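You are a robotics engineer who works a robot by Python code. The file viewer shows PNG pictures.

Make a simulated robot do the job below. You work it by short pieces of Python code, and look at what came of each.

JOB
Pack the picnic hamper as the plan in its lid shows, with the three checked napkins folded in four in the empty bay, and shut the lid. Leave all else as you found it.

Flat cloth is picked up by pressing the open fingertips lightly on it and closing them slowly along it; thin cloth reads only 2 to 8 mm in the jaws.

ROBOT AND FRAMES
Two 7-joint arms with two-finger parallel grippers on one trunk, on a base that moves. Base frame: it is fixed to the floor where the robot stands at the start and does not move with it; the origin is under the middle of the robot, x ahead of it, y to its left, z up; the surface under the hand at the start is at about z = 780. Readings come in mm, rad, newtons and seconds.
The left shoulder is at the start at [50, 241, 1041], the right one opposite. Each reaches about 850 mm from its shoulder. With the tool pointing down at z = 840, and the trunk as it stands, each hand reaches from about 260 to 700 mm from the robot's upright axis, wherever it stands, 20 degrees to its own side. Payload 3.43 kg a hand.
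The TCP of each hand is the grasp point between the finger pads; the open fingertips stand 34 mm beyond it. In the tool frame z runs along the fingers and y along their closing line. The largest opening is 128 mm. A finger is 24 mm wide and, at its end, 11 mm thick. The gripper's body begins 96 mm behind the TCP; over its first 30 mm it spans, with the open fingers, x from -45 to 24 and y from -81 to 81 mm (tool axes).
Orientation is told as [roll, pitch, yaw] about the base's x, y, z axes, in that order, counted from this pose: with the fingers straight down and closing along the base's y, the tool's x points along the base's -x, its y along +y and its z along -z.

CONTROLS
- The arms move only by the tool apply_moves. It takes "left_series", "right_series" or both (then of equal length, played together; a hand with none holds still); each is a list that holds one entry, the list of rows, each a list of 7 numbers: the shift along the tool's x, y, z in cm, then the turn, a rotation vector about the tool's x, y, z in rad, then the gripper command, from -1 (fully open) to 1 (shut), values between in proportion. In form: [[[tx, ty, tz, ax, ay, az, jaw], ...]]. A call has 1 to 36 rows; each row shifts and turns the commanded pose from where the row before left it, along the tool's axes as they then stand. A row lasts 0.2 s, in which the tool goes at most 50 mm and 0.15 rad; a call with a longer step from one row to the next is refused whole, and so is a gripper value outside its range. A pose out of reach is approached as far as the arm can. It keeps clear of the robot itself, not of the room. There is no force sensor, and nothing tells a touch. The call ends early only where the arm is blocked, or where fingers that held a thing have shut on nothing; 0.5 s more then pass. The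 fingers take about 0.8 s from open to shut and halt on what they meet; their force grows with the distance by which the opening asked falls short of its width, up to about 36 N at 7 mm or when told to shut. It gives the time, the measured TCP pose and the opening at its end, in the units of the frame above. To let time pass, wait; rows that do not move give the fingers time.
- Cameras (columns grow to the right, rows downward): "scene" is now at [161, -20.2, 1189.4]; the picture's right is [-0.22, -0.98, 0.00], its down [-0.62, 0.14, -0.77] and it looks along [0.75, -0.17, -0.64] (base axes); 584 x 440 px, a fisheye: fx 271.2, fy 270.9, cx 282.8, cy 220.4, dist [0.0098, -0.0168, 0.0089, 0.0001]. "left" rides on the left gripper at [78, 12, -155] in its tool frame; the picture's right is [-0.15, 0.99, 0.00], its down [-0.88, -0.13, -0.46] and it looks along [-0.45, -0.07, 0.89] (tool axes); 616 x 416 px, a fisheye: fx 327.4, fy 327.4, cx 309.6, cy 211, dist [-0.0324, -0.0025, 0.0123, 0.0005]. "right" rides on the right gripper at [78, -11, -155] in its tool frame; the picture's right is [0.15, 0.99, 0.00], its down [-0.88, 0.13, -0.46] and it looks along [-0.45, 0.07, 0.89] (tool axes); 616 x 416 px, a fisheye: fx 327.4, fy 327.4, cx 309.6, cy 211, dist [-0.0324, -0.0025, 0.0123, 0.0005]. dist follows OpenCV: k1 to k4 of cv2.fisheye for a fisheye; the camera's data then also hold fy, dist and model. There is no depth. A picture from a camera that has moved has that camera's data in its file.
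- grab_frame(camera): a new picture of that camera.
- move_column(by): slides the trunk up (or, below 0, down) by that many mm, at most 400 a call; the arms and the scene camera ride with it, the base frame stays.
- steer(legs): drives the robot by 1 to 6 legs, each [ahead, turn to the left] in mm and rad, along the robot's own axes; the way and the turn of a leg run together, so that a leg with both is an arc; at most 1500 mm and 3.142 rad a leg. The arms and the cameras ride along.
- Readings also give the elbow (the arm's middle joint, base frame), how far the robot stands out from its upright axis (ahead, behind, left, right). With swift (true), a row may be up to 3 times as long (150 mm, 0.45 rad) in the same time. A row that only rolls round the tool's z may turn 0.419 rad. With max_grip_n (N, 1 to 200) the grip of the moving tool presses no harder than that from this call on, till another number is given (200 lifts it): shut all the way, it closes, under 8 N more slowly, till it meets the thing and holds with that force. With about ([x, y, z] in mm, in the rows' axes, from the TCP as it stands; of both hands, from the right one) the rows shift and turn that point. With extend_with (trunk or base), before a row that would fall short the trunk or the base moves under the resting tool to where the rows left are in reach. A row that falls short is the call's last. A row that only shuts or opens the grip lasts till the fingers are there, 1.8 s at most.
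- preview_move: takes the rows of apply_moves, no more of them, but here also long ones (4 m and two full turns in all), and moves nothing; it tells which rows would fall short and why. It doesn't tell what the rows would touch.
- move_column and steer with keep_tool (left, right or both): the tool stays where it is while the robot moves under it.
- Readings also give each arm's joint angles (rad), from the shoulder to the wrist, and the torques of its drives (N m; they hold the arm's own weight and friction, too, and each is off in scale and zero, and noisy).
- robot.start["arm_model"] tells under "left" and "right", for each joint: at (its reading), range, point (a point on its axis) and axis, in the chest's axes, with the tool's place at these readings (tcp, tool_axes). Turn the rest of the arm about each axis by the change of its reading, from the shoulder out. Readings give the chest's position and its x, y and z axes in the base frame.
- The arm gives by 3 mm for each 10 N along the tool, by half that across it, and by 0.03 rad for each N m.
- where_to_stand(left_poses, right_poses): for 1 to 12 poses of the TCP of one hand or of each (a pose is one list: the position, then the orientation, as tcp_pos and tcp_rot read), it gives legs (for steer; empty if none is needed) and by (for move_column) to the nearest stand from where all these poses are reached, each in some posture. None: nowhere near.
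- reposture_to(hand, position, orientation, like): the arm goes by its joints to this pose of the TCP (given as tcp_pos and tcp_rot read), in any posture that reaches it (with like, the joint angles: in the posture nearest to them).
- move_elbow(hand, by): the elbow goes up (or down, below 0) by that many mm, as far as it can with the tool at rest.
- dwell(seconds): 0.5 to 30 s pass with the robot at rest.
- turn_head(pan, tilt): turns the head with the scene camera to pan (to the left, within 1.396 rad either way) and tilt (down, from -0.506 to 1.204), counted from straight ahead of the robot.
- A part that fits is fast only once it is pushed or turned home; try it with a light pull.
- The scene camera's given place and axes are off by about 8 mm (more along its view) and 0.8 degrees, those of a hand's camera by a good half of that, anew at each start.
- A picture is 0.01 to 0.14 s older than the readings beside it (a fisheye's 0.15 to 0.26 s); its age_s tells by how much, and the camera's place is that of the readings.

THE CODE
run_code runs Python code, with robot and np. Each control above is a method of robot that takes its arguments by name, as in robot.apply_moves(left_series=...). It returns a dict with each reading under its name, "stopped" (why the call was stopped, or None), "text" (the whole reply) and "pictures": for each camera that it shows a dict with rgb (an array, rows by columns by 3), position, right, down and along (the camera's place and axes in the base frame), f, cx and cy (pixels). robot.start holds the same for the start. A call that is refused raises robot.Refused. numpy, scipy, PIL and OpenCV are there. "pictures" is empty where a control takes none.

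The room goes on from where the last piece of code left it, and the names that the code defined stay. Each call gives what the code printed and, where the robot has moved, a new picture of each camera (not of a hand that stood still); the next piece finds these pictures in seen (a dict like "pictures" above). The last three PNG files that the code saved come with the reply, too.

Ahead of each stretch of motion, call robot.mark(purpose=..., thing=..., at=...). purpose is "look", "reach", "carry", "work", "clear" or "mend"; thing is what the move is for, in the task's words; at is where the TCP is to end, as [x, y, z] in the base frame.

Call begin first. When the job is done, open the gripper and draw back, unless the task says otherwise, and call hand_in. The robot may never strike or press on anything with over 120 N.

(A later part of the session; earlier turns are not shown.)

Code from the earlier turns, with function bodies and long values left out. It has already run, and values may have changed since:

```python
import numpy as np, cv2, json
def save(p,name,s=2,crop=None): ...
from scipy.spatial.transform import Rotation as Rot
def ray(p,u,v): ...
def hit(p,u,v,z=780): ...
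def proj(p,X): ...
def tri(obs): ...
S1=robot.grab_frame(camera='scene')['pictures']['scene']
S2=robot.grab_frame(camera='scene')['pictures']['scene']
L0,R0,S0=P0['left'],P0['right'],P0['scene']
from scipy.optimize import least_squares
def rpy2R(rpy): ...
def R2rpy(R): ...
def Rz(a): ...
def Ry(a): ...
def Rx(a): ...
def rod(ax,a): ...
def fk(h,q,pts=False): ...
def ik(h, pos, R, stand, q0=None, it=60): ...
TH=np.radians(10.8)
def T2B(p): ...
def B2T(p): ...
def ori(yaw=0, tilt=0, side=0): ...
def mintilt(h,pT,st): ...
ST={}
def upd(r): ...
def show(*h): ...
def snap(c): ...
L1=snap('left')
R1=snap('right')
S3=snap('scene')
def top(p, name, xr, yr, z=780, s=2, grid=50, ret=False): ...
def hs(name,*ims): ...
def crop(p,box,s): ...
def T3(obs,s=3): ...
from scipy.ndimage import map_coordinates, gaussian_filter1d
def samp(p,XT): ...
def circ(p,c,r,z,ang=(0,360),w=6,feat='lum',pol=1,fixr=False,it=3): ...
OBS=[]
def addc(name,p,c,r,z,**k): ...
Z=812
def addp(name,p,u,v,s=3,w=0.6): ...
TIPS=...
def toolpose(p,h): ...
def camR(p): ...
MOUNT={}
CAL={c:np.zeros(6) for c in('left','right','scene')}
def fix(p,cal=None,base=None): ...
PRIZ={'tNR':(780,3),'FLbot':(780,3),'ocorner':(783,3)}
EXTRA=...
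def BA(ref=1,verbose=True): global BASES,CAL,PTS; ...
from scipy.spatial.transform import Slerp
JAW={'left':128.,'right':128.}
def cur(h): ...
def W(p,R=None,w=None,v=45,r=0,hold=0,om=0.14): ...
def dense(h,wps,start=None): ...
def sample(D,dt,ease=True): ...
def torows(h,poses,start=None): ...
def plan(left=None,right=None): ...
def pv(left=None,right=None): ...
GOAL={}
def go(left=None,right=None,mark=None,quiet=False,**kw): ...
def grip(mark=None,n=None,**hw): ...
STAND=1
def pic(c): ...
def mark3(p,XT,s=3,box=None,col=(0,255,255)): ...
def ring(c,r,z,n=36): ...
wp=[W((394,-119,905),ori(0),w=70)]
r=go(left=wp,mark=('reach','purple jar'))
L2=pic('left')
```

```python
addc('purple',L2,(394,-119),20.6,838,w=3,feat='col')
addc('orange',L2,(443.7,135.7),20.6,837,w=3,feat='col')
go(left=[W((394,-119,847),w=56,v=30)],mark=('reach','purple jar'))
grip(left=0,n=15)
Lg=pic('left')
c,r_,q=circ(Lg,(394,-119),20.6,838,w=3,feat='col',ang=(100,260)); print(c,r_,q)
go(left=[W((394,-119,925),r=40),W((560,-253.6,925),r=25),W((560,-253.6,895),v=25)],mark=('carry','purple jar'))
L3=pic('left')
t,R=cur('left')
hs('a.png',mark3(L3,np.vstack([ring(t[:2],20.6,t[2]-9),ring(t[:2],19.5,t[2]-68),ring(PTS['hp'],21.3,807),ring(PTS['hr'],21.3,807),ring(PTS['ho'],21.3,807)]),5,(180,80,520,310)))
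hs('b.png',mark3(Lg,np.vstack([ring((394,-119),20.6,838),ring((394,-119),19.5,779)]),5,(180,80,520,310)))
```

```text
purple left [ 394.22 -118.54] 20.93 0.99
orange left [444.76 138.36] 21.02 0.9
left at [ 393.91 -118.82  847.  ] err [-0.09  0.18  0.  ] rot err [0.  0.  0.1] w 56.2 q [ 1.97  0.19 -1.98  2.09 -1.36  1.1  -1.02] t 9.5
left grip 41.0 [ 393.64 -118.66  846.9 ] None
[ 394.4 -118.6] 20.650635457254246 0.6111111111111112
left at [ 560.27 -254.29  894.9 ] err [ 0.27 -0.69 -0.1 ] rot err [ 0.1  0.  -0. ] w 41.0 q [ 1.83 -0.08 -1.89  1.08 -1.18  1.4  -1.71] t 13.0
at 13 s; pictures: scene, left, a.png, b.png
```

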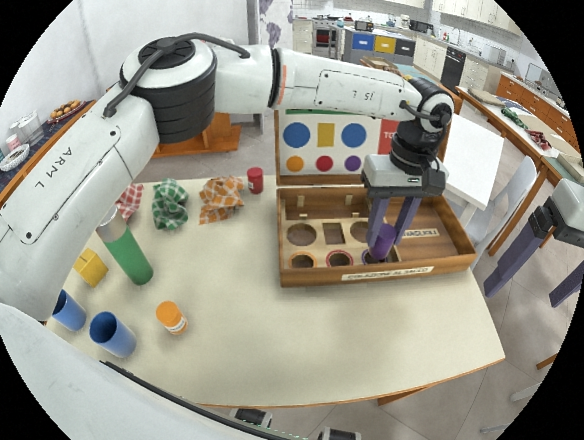

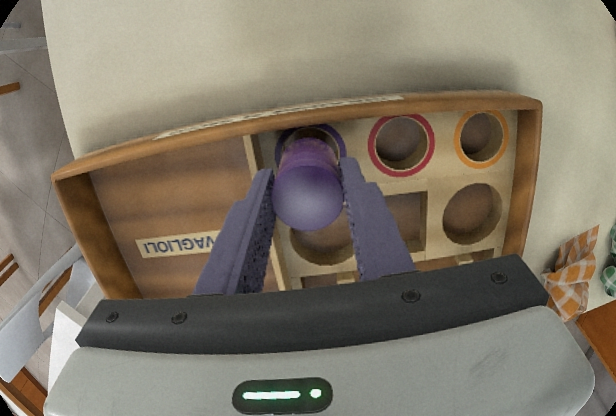

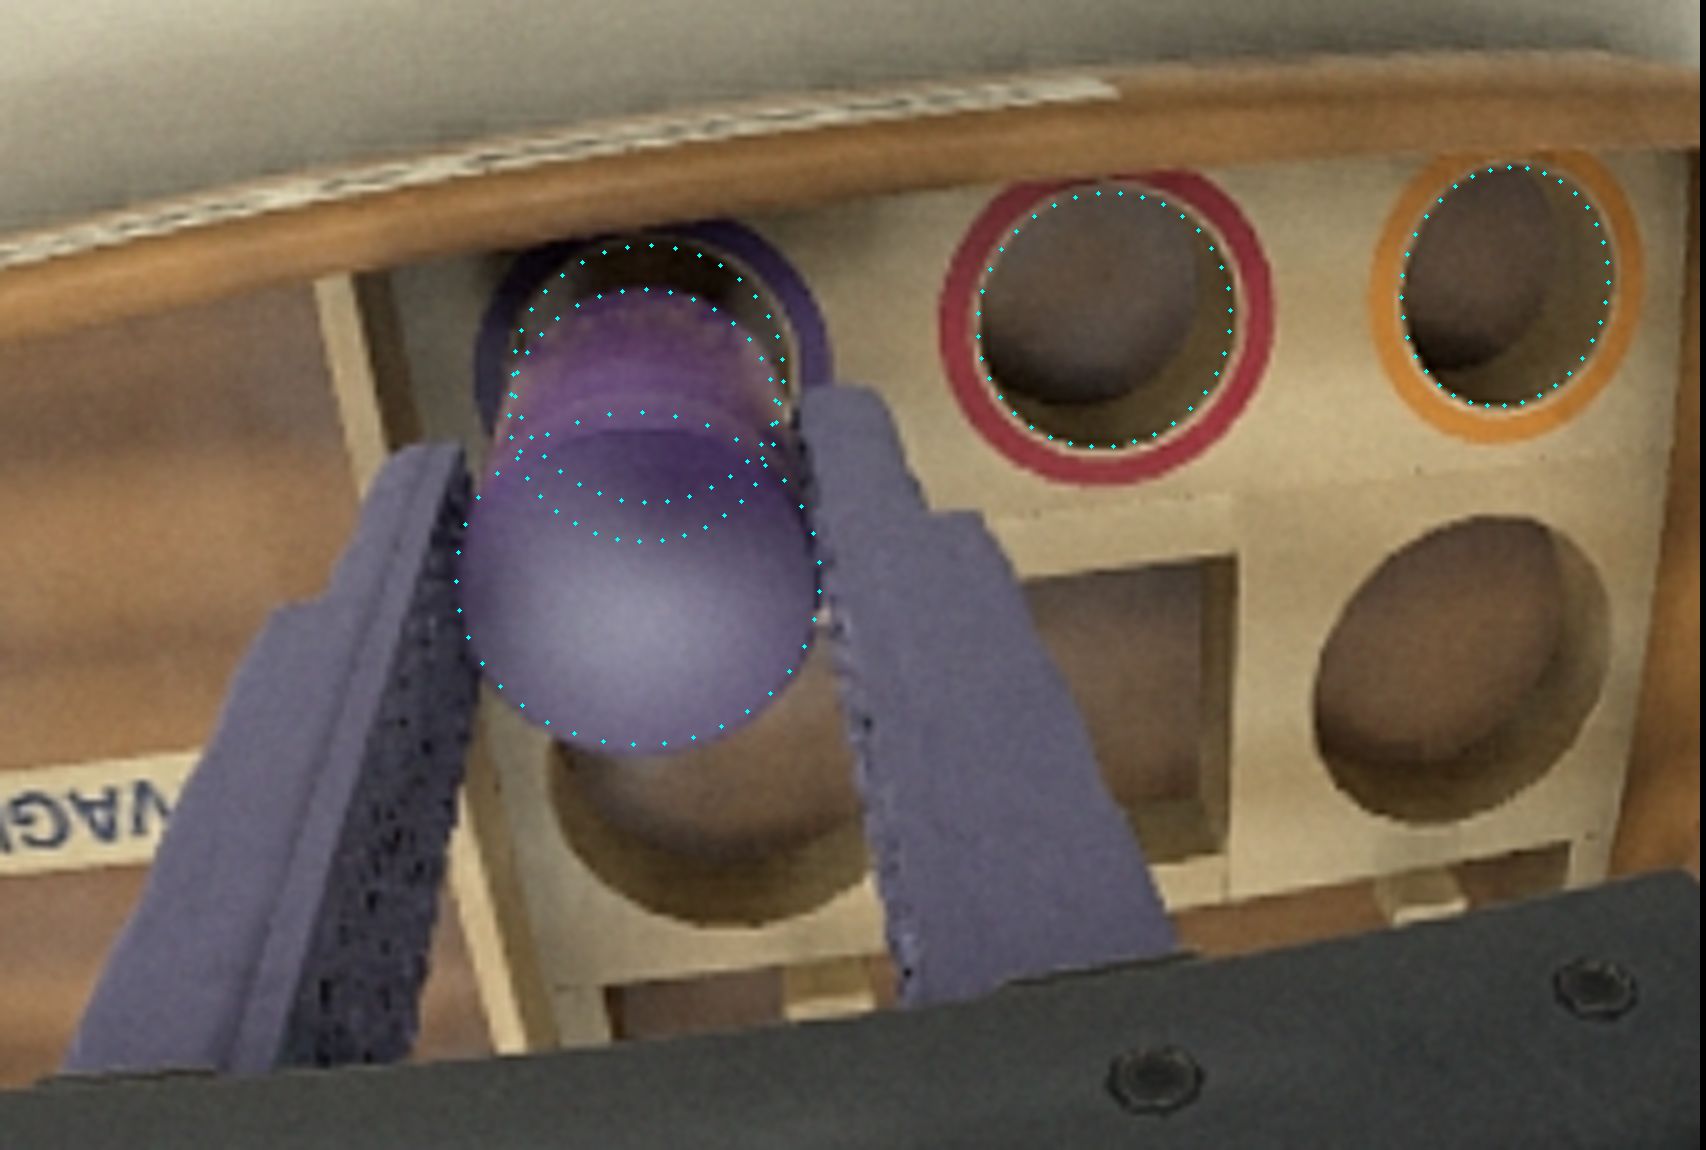

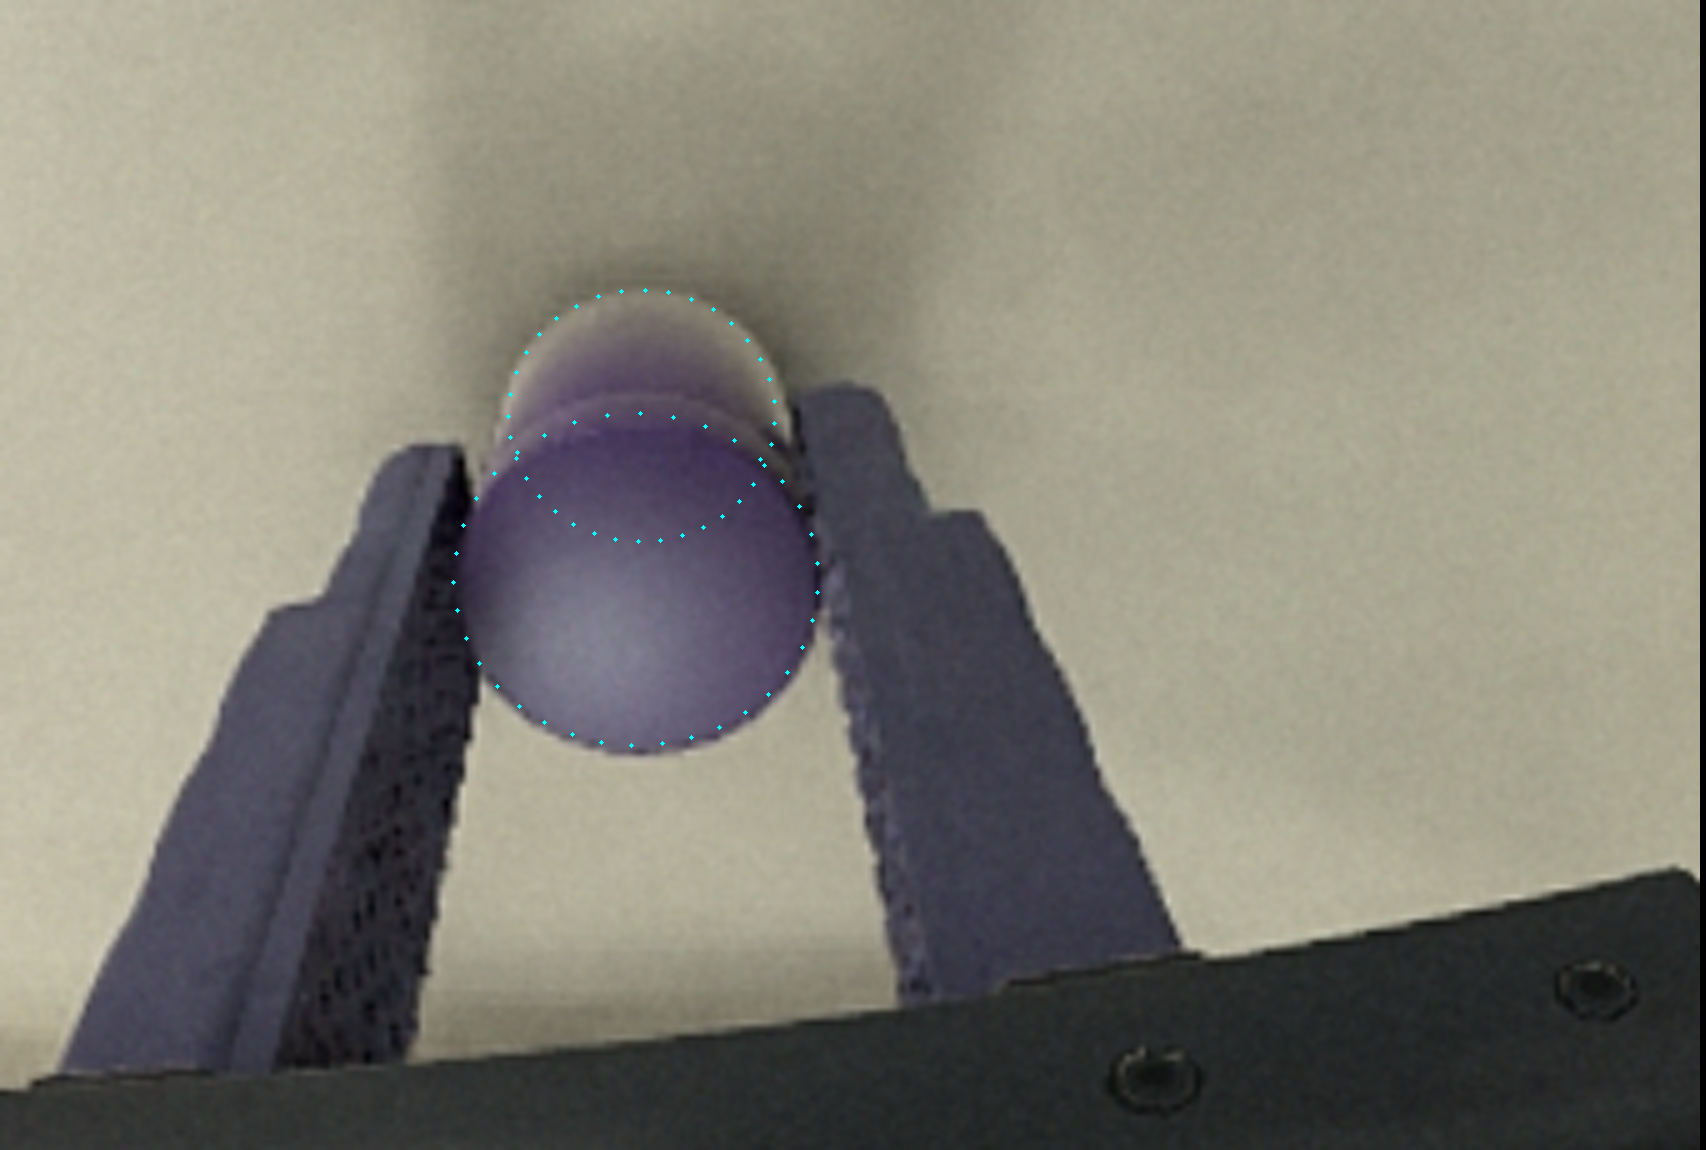

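```python
addc('hr',L3,PTS['hr'][:2],21.3,807,w=2.5,ang=(-140,140));addc('ho',L3,PTS['ho'][:2],21.3,807,w=2.5);addc('c1',L3,PTS['c1'][:2],32.5,807,w=2.5)
print(circ(L3,(560,-253.6),21.3,807,w=2,ang=(110,250),fixr=True))
for z in (782,785,788): print(z,circ(L3,PTS['c1'][:2],32.5,z,w=3,ang=(-40,90),fixr=True),circ(L3,PTS['hr'][:2],21.4,z,w=3,ang=(-40,90),fixr=True))
go(left=[W((559.8,-253.6,880),v=20),W((559.8,-253.6,853.5),v=10)],mark=('carry','purple jar'))
La=pic('left')
t,R=cur('left')
hs('a.png',mark3(La,np.vstack([ring(t[:2],20.6,t[2]-8),ring(t[:2],19.5,t[2]-68),ring(PTS['hp'],21.3,807)]),5,(180,80,520,310)))
```

```text
hr left [ 560.43 -179.01] 21.58 1.0
ho left [ 560.62 -105.15] 21.72 1.0
c1 left [ 635.27 -109.65] 32.8 0.99
(array([ 559.96, -252.65]), 21.3, 0.6222222222222222)
782 (array([ 637.82, -110.14]), 32.5, 0.5) (array([ 562.05, -177.68]), 21.4, 0.8666666666666667)
785 (array([ 639.1 , -106.53]), 32.5, 0.4888888888888889) (array([ 560.97, -178.44]), 21.4, 0.8555555555555555)
788 (array([ 637.33, -108.52]), 32.5, 0.43333333333333335) (array([ 559.85, -179.22]), 21.4, 0.8444444444444444)
left at [ 559.64 -253.86  855.  ] err [-0.16 -0.26  1.5 ] rot err [-0.1 -0.1  0. ] w 41.0 q [ 1.76 -0.09 -1.93  1.09 -1.22  1.34 -1.7 ] t 14.3
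at 14 s; pictures: scene, left, a.png
```

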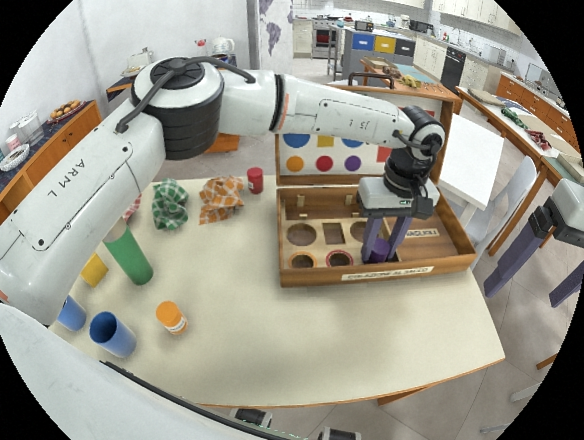

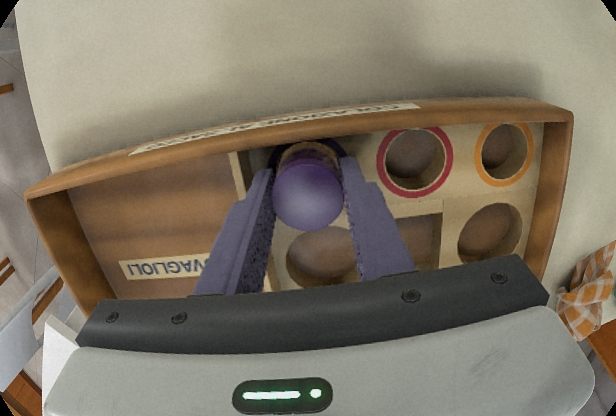

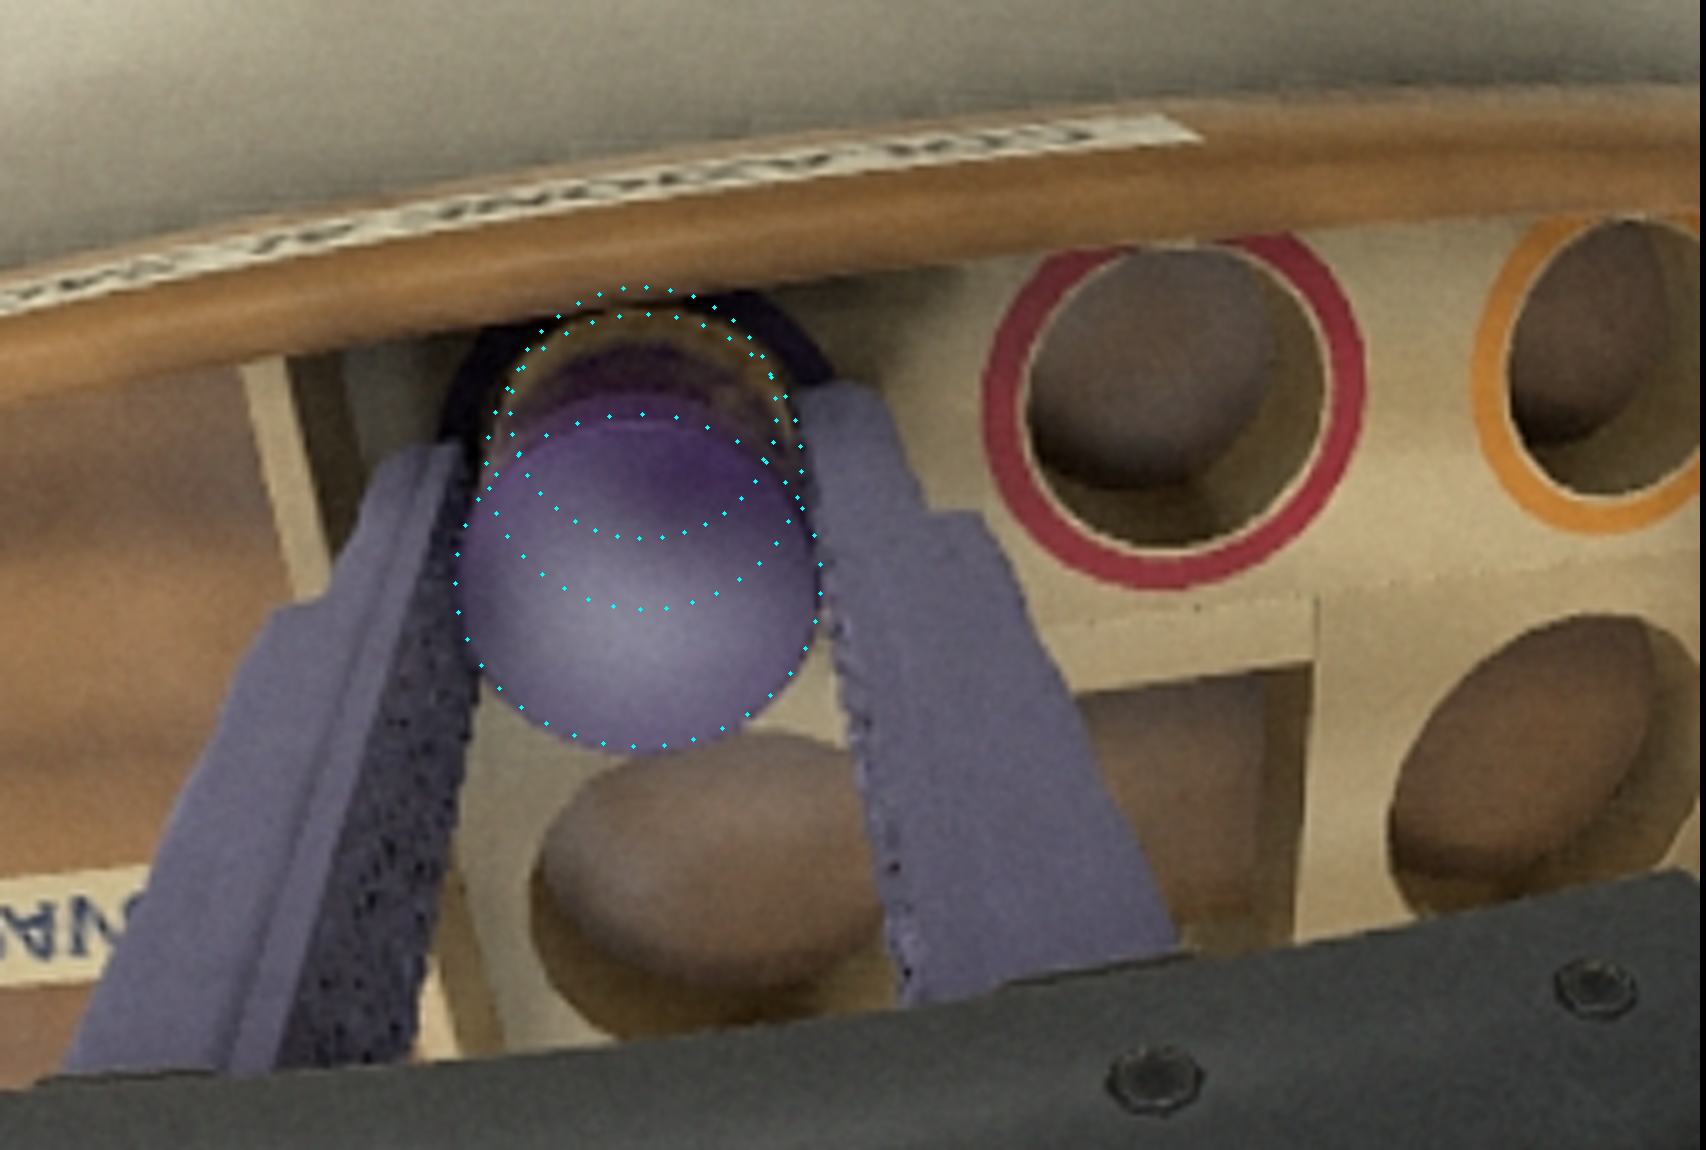

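```python
addc('hr',La,PTS['hr'][:2],21.3,807,w=2.5,ang=(-140,140))
OBS[:]=[o for o in OBS if not(o[0]=='orange' and o[1] is S3)]
BA()
grip(left=48,mark=('clear','purple jar'))
o=PTS['orange']
go(left=[W((560,-253.6,915),r=30,v=35),W((o[0]+20,o[1]-40,925),w=66,r=30),W((o[0],o[1],900),v=30)],mark=('reach','orange jar'))
L4=pic('left')
addc('orange',L4,o[:2],20.8,839.5,w=3,feat='col')
addc('cup1',L4,PTS['cup1'][:2],29.5,856,w=3,feat='col')
hs('a.png',mark3(L4,np.vstack([ring(o,20.6,839.5),ring(o,19.5,779),ring(PTS['cup1'],29.5,856),ring(PTS['cup1'],26,779)])))
```

```text
hr left [ 560.3  -179.23] 21.74 1.0
left [ 2.57  3.26 -2.08] [-0.07 -0.25 -0.01]
right [2.87 0.72 0.17] [-0.16  0.54  0.03]
scene [ 0.5   0.74 -3.33] [-0.12 -0.27  0.39]
{0: array([ 0.18, -0.23,  0.08, -0.  ])} cost 23.373172054349787
BLtop [754.69 -61.77 835.28]
FLbot [524.5  -61.83 780.54]
FRtop [ 525.15 -493.01  834.2 ]
c1 [ 635.06 -109.74  807.36]
c2 [ 634.43 -249.49  807.43]
cup1 [395.19 246.74 856.76]
ho [ 560.45 -105.55  807.43]
hp [ 559.9  -253.29  807.4 ]
hr [ 560.16 -179.34  807.46]
ocorner [701.69 131.2  779.7 ]
orange [443.64 136.   838.67]
purple [ 393.95 -118.67  838.6 ]
tNR [ 295.44 -507.79  776.96]
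left grip 48.0 [ 559.55 -253.84  853.8 ] None
left at [450.38 125.94 907.1 ] err [  6.73 -10.06   7.1 ] rot err [ 0.1 -0.1 -0.1] w 65.9 q [ 2.22  1.28 -2.07  2.51 -1.36  1.51 -1.61] t 18.2
orange left [444.25 135.66] 20.77 0.88
cup1 left [396.35 247.72] 30.66 0.91
at 18 s; pictures: scene, left, a.png
```

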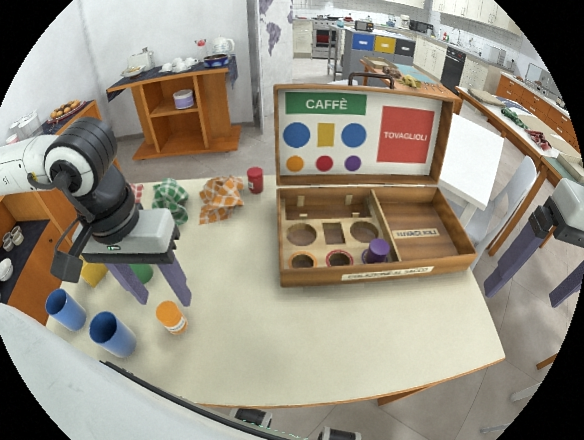

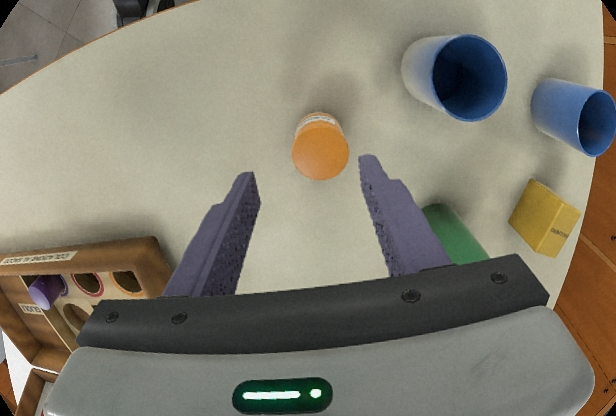

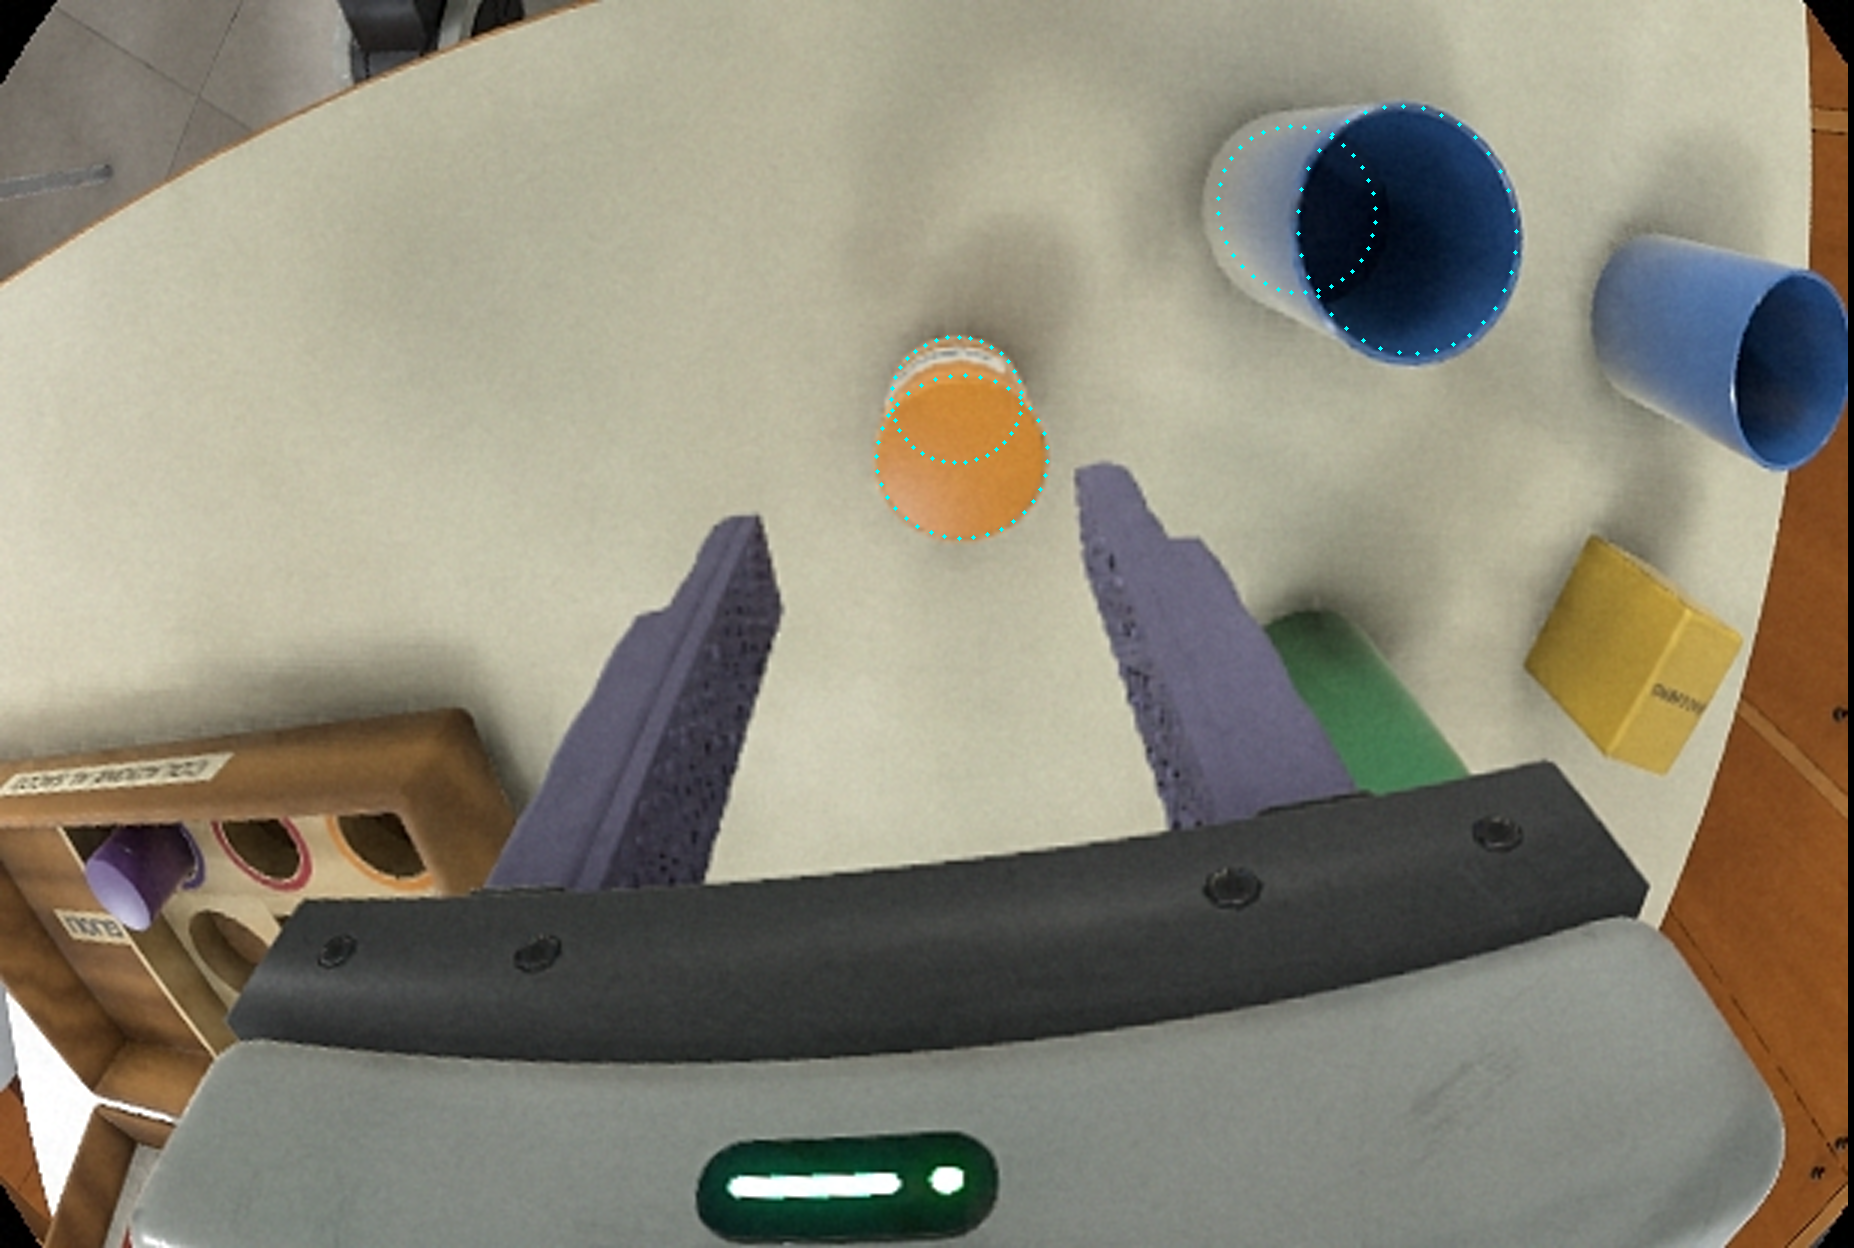

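```python
_go=go
def pvok(left=None,right=None,show=False):
    PS=plan(left,right); kw={}
    for h in PS:
        ps=PS[h]
        while len(ps)>36: ps=ps[1::2]+([ps[-1]] if len(ps)%2 else [])
        kw[h+'_series']=[torows(h,ps)]
    r=robot.preview_move(**kw); ok=all(('every row is in reach' in l) for l in r['text'].split('\n') if l.strip())
    if show or not ok: print('preview',len(list(PS.values())[0]),'rows:',r['text'][:1200])
    return ok
class NoGo(Exception): pass
def go(left=None,right=None,mark=None,check=True,tol=5,**kw):
    if check and not pvok(left,right): raise NoGo('preview')
    r=_go(left,right,mark,**kw)
    for h,w in(('left',left),('right',right)):
        if w and (np.linalg.norm(cur(h)[0]-GOAL[h][0])>tol or r['stopped']): print(r['text'][:500]); raise NoGo('off goal')
    return r
def tipat(pt,R,depth):
    # TCP such that the point 'depth' mm along the fingers from the TCP is at pt
    return np.array(pt,float)-depth*(Rz(-TH)@R[:,2])
def stand():
    c=ST['chest position']; a=ST['chest axes']; return (c[0],c[1],np.arctan2(a[0][1],a[0][0]),c[2])
def ikT(h,p,R,q0=None):
    q,e,ea=ik(h,T2B(p),R,stand(),q0 if q0 is not None else ST[h+'_joint angles']); return q,round(e,1),round(ea,3)
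o=np.array([444.0,135.8,839.5])
Rg=ori(0.3,-0.14); pg=tipat(o-[0,0,8],Rg,16)
Rp=ori(0,-0.14); off=Rz(-0.3)@(pg-o); pp=np.array([560.3,-105.4,847.5])+off
print(pg,pp)
go(left=[W(pg+[0,0,45],Rg,w=60,r=20),W(pg,w=56,v=25)],mark=('reach','orange jar'))
grip(left=0,n=15)
Lg=pic('left'); print(circ(Lg,o[:2],20.7,839.5,w=3,feat='col',ang=(-80,80)))
go(left=[W(pg+[12,-8,78],r=40),W(pp+[0,0,72],Rp,r=25),W(pp+[0,0,38],v=25)],mark=('carry','orange jar'))
L5=pic('left'); t,R=cur('left'); c=t-off
hs('a.png',mark3(L5,np.vstack([ring(c,20.6,c[2]),ring(c,19.5,c[2]-60),ring(PTS['ho'],21.6,807.4),ring(PTS['hr'],21.6,807.4)]),5,(180,80,520,310)))
```

```text
[446.13 136.46 847.34] [ 562.53 -105.4   855.34]
left at [446.28 137.   846.6 ] err [ 0.14  0.54 -0.74] rot err [-0.1  0.3  0. ] w 55.8 q [ 2.04  1.35 -2.16  2.44 -1.47  1.39 -1.46] t 19.8
left grip 40.6 [446.08 137.04 847.1 ] None
(array([443.99, 136.58]), np.float64(20.556112039132515), 0.9777777777777777)
left at [ 561.56 -106.11  893.3 ] err [-0.97 -0.71 -0.04] rot err [ 0.2  0.  -0. ] w 40.6 q [ 1.88  0.4  -1.91  1.56 -1.14  1.39 -1.74] t 23.8
at 24 s; pictures: scene, left, a.png
```

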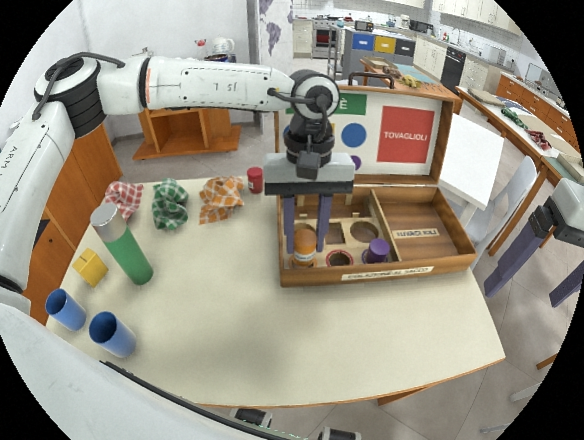

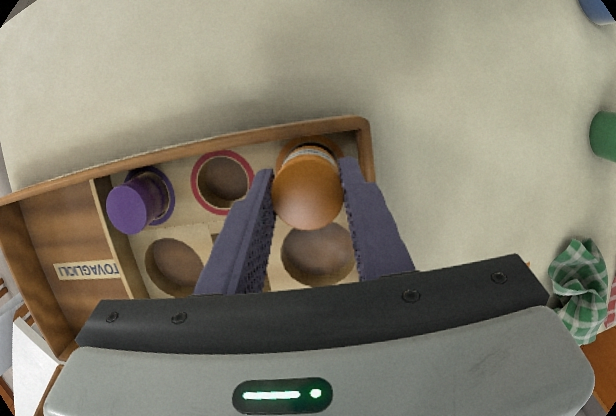

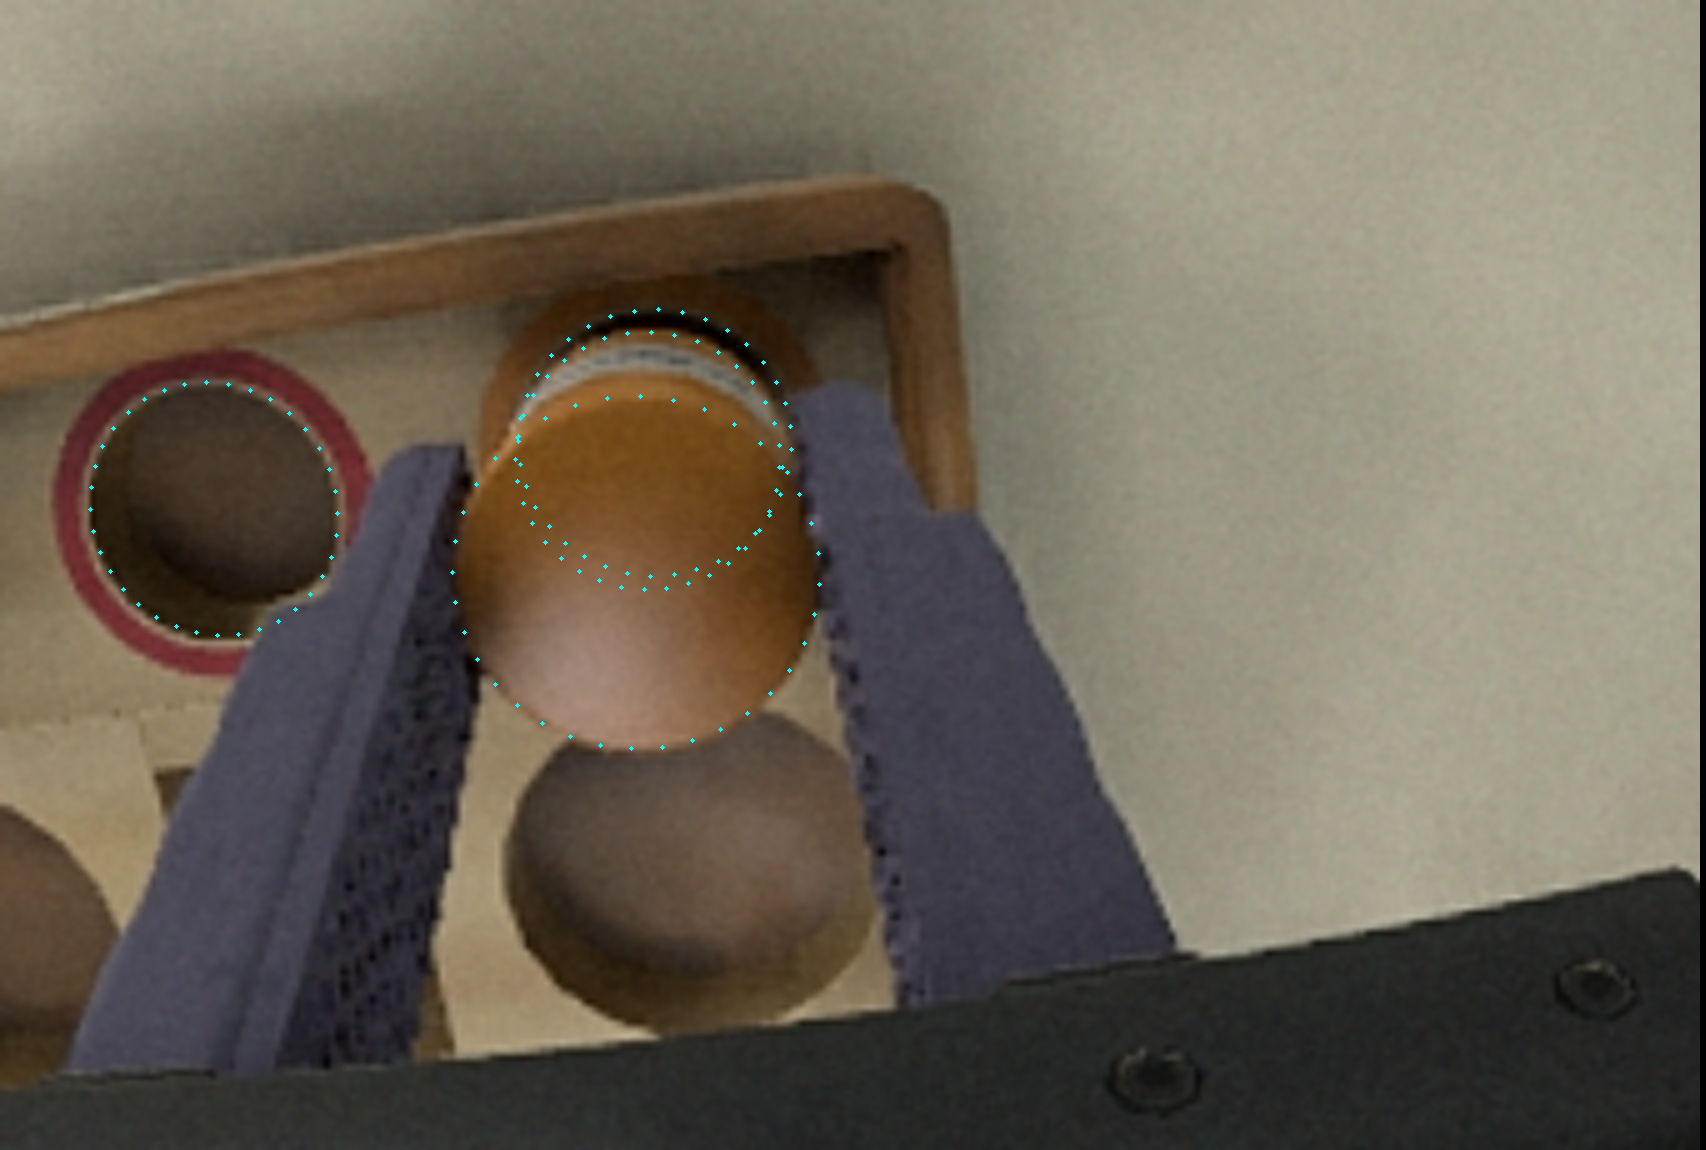

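```python
go(left=[W(pp+[0,0,25],v=20),W(pp,v=10)],mark=('carry','orange jar'))
grip(left=47,mark=('clear','orange jar'))
S3f,S0f,S1f,R1f=fix(S3),fix(S0),fix(S1),fix(R1)
for p,(u,v) in [(S3f,(765,514)),(S0f,(517,533)),(S1f,(1178,477))]: print(B2T(hit(p,u/3-.33,v/3-.33,839.5)))
rj=B2T(hit(S3f,765/3-.33,514/3-.33,839.5))
Rg=ori(-1.05,0.44); pg=tipat(rj-[0,0,8],Rg,16)
wp=[W(pp+[0,0,65],r=30,v=35),W(pp+[90,90,85],ori(-0.4,0.15),w=60,r=50),W(tipat(pg,Rg,50)+[0,0,15],Rg,w=64)]
print(pvok(left=wp+[W(pg)]))
go(left=wp,mark=('reach','red jar'))
L6=pic('left'); print(circ(L6,rj[:2],20.7,839.5,w=5,feat='col'))
hs('a.png',mark3(L6,np.vstack([ring(rj,20.6,839.5),ring(rj,19.5,779.5)])))
```

```text
left at [ 562.89 -105.04  855.4 ] err [0.36 0.36 0.06] rot err [-0.   0.   0.1] w 40.6 q [ 1.81  0.39 -1.94  1.56 -1.2   1.33 -1.74] t 25.3
left grip 47.6 [ 562.91 -104.94  855.3 ] None
[825.88  -7.41 839.5 ]
[829.2   -9.47 839.5 ]
[826.22  -3.65 839.5 ]
preview 13 rows: left hand would fall short: row 10, 11, 13 (row 10: joint 7 at its end (1 is at the shoulder); short by 22.0 mm and 0.105 rad; another posture of the arm reaches the last pose; with extend_with the robot looks for a place from which the rows are in reach)
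False
preview 12 rows: left hand would fall short: row 10, 11, 12 (row 10: joint 7 at its end (1 is at the shoulder); short by 11.0 mm and 0.052 rad; another posture of the arm reaches the last pose; with extend_with the robot looks for a place from which the rows are in reach)
Traceback (most recent call last):
  File "code15", line 10, in <module>
    go(left=wp,mark=('reach','red jar'))
    ~~^^^^^^^^^^^^^^^^^^^^^^^^^^^^^^^^^^
  File "code14", line 14, in go
    if check and not pvok(left,right): raise NoGo('preview')
                                       ^^^^^^^^^^^^^^^^^^^^^
NoGo: preview
at 26 s; pictures: scene, left
```

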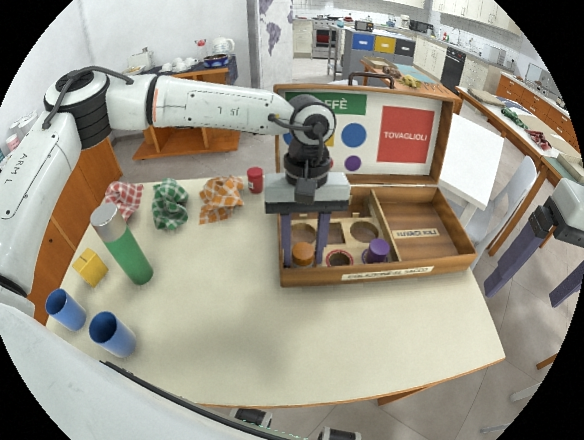

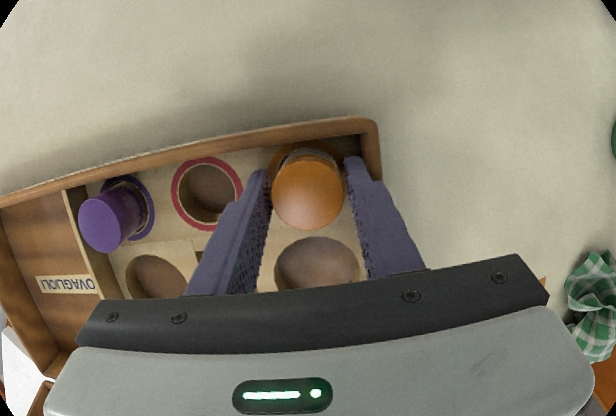

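```python
Sa=pic('scene')
hs('a.png',crop(Sa,(250,60,480,200),6))
hs('b.png',crop(S0f,(230,55,350,165),6),crop(S1f,(400,90,584,230),5))
for yaw,tl in [(-0.8,0.55),(-0.7,0.55),(-0.6,0.6)]:
    Rg=ori(yaw,tl); pg=tipat(rj-[0,0,8],Rg,16)
    wp=[W(pp+[0,0,65],r=30,v=35),W(pp+[90,90,85],ori(-0.3,0.2),w=60,r=50),W(tipat(pg,Rg,50)+[0,0,15],Rg,w=64)]
    print(yaw,tl,pvok(left=wp+[W(pg)]),ikT('left',pg,Rg))
```

```text
preview 12 rows: left hand would fall short: row 11 (row 11: joint 7 at its end (1 is at the shoulder); short by 44.0 mm and 0.017 rad; another posture of the arm reaches the last pose; with extend_with the robot looks for a place from which the rows are in reach)
-0.8 0.55 False (array([ 1.65,  0.78, -1.88,  1.35, -1.57,  0.78, -2.97]), np.float64(4.9), np.float64(0.037))
-0.7 0.55 True (array([ 1.69,  0.76, -1.95,  1.33, -1.55,  0.77, -2.89]), np.float64(0.0), np.float64(0.0))
-0.6 0.6 True (array([ 1.72,  0.77, -2.01,  1.41, -1.7 ,  0.71, -2.63]), np.float64(0.0), np.float64(0.0))
at 26 s; pictures: scene, a.png, b.png
```

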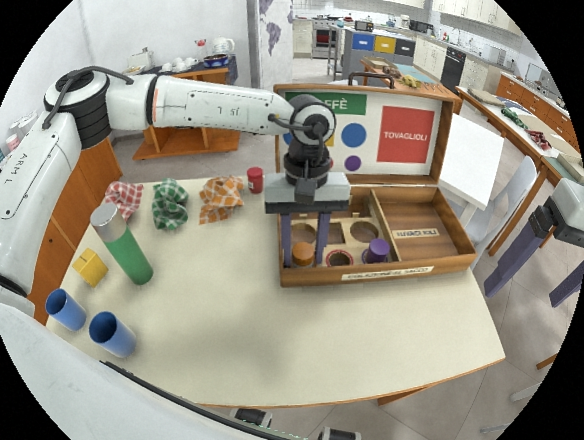

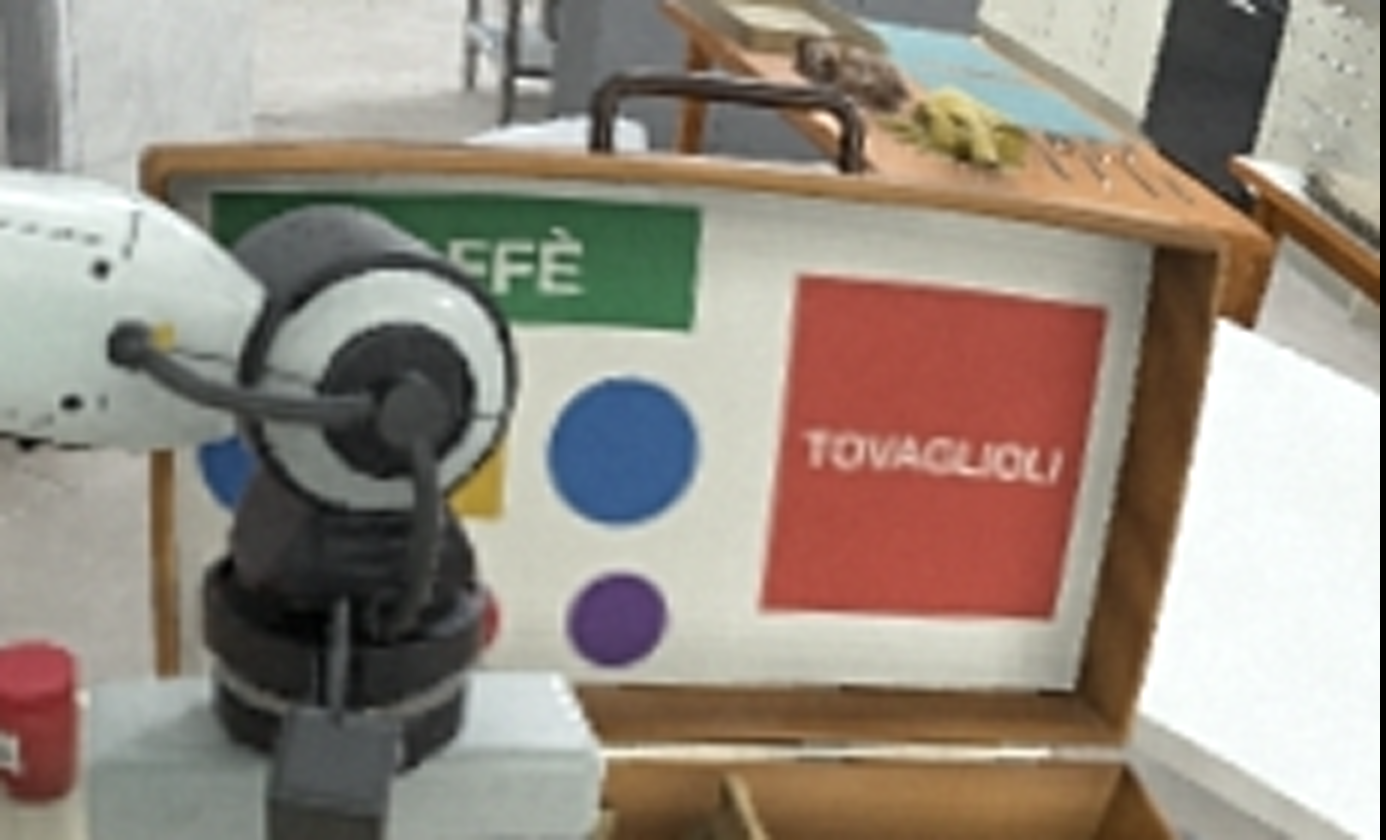

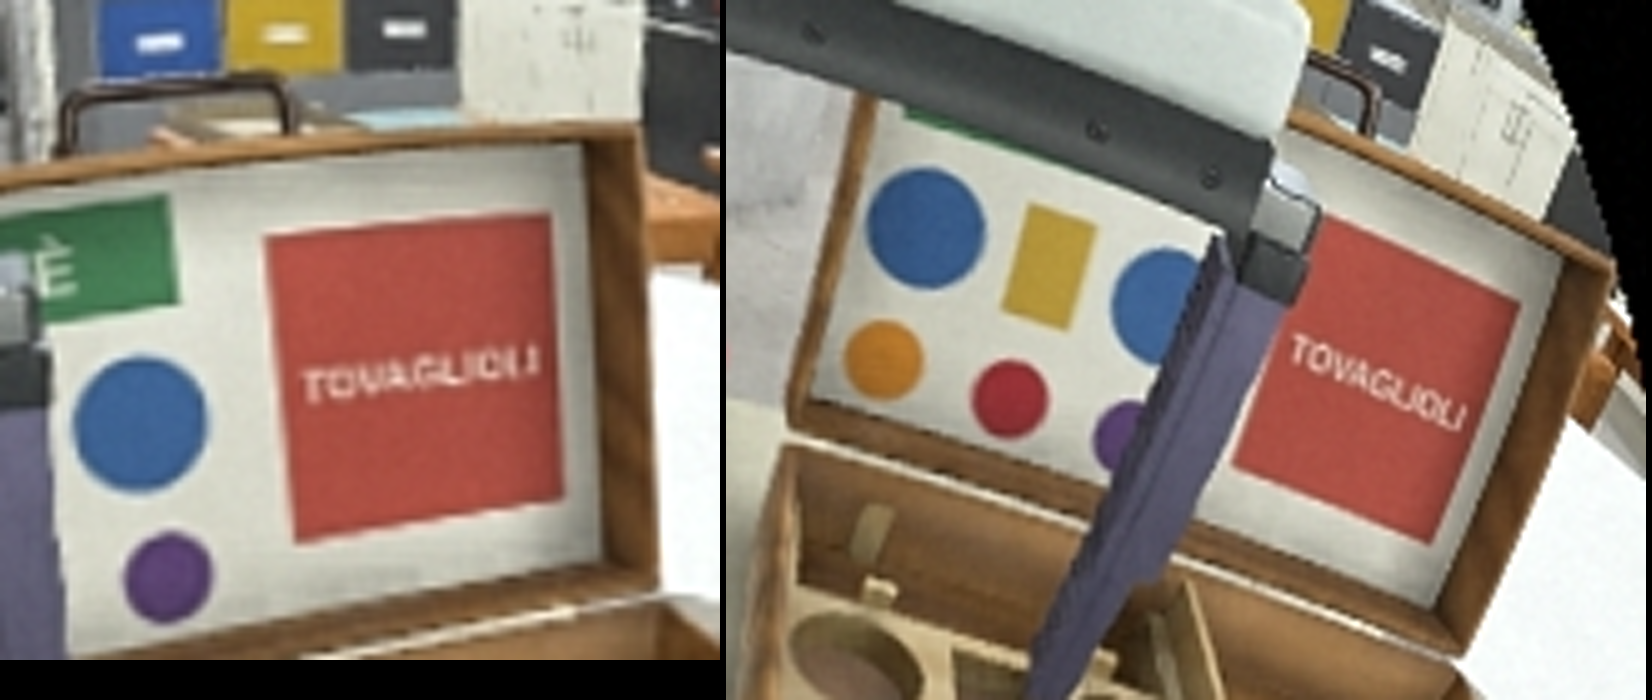

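```python
def cp(box,s,u,v,x0=0): return (box[0]+(u-x0+.5)/s-.5,box[1]+(v+.5)/s-.5)
def T3r(obs):
    X,e=tri(obs); return B2T(X),e
A=(250,60);B=(230,55);C=(400,90)
print('lid TR',T3r([(Sa,*cp(A,6,1226,238)),(S0f,*cp(B,6,638,126)),(S1f,*cp(C,5,1616,262,726))]))
print('lid BR',T3r([(Sa,*cp(A,6,1130,742)),(S0f,*cp(B,6,660,590)),(S1f,*cp(C,5,1468,655,726))]))
print('handle R',T3r([(Sa,*cp(A,6,846,104)),(S0f,*cp(B,6,278,84)),(S1f,*cp(C,5,1368,84,726))]))
print('handle L',T3r([(Sa,*cp(A,6,608,88)),(S0f,*cp(B,6,74,100))]))
print('plan sq',T3r([(Sa,*cp(A,6,798,274)),(S0f,*cp(B,6,264,237))]),T3r([(Sa,*cp(A,6,1108,308)),(S0f,*cp(B,6,552,213))]),T3r([(Sa,*cp(A,6,1054,619)),(S0f,*cp(B,6,565,497))]),T3r([(Sa,*cp(A,6,759,609)),(S0f,*cp(B,6,296,545))]))
Rg=ori(-0.68,0.58); pg=tipat(rj-[0,0,8],Rg,16)
wp=[W(pp+[0,0,65],r=30,v=35),W(pp+[90,100,85],ori(-0.3,0.2),w=60,r=50),W(tipat(pg,Rg,50)+[0,0,15],Rg,w=64)]
go(left=wp,mark=('reach','red jar'))
L6=pic('left'); print(circ(L6,rj[:2],20.7,839.5,w=5,feat='col'))
hs('a.png',mark3(L6,np.vstack([ring(rj,20.6,839.5),ring(rj,19.5,779.5)])))
```

```text
lid TR (array([ 814.25, -496.47, 1068.17]), [1.1, 2.3, 2.9])
lid BR (array([ 758.26, -493.59,  844.71]), [1.2, 3.4, 2.7])
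handle R (array([ 859.11, -332.95, 1087.68]), [1.4, 1.5, 2.6])
handle L (array([ 836.79, -231.29, 1090.56]), [1.5, 1.5])
plan sq (array([ 844.87, -319.78, 1016.62]), [0.2, 0.2]) (array([ 848.96, -472.87, 1015.16]), [0.2, 0.2]) (array([ 808.89, -465.93,  876.03]), [0.6, 0.6]) (array([ 822.49, -323.61,  867.58]), [0.0, 0.0])
left at [798.47  14.54 901.4 ] err [ 0.71 -0.79 -0.31] rot err [-0.1 -0.3 -0.1] w 63.6 q [ 1.8   0.88 -1.92  1.52 -1.61  0.85 -2.8 ] t 28.8
(array([829.15, -10.21]), np.float64(20.47637424267157), 0.8444444444444444)
at 29 s; pictures: scene, left, a.png
```

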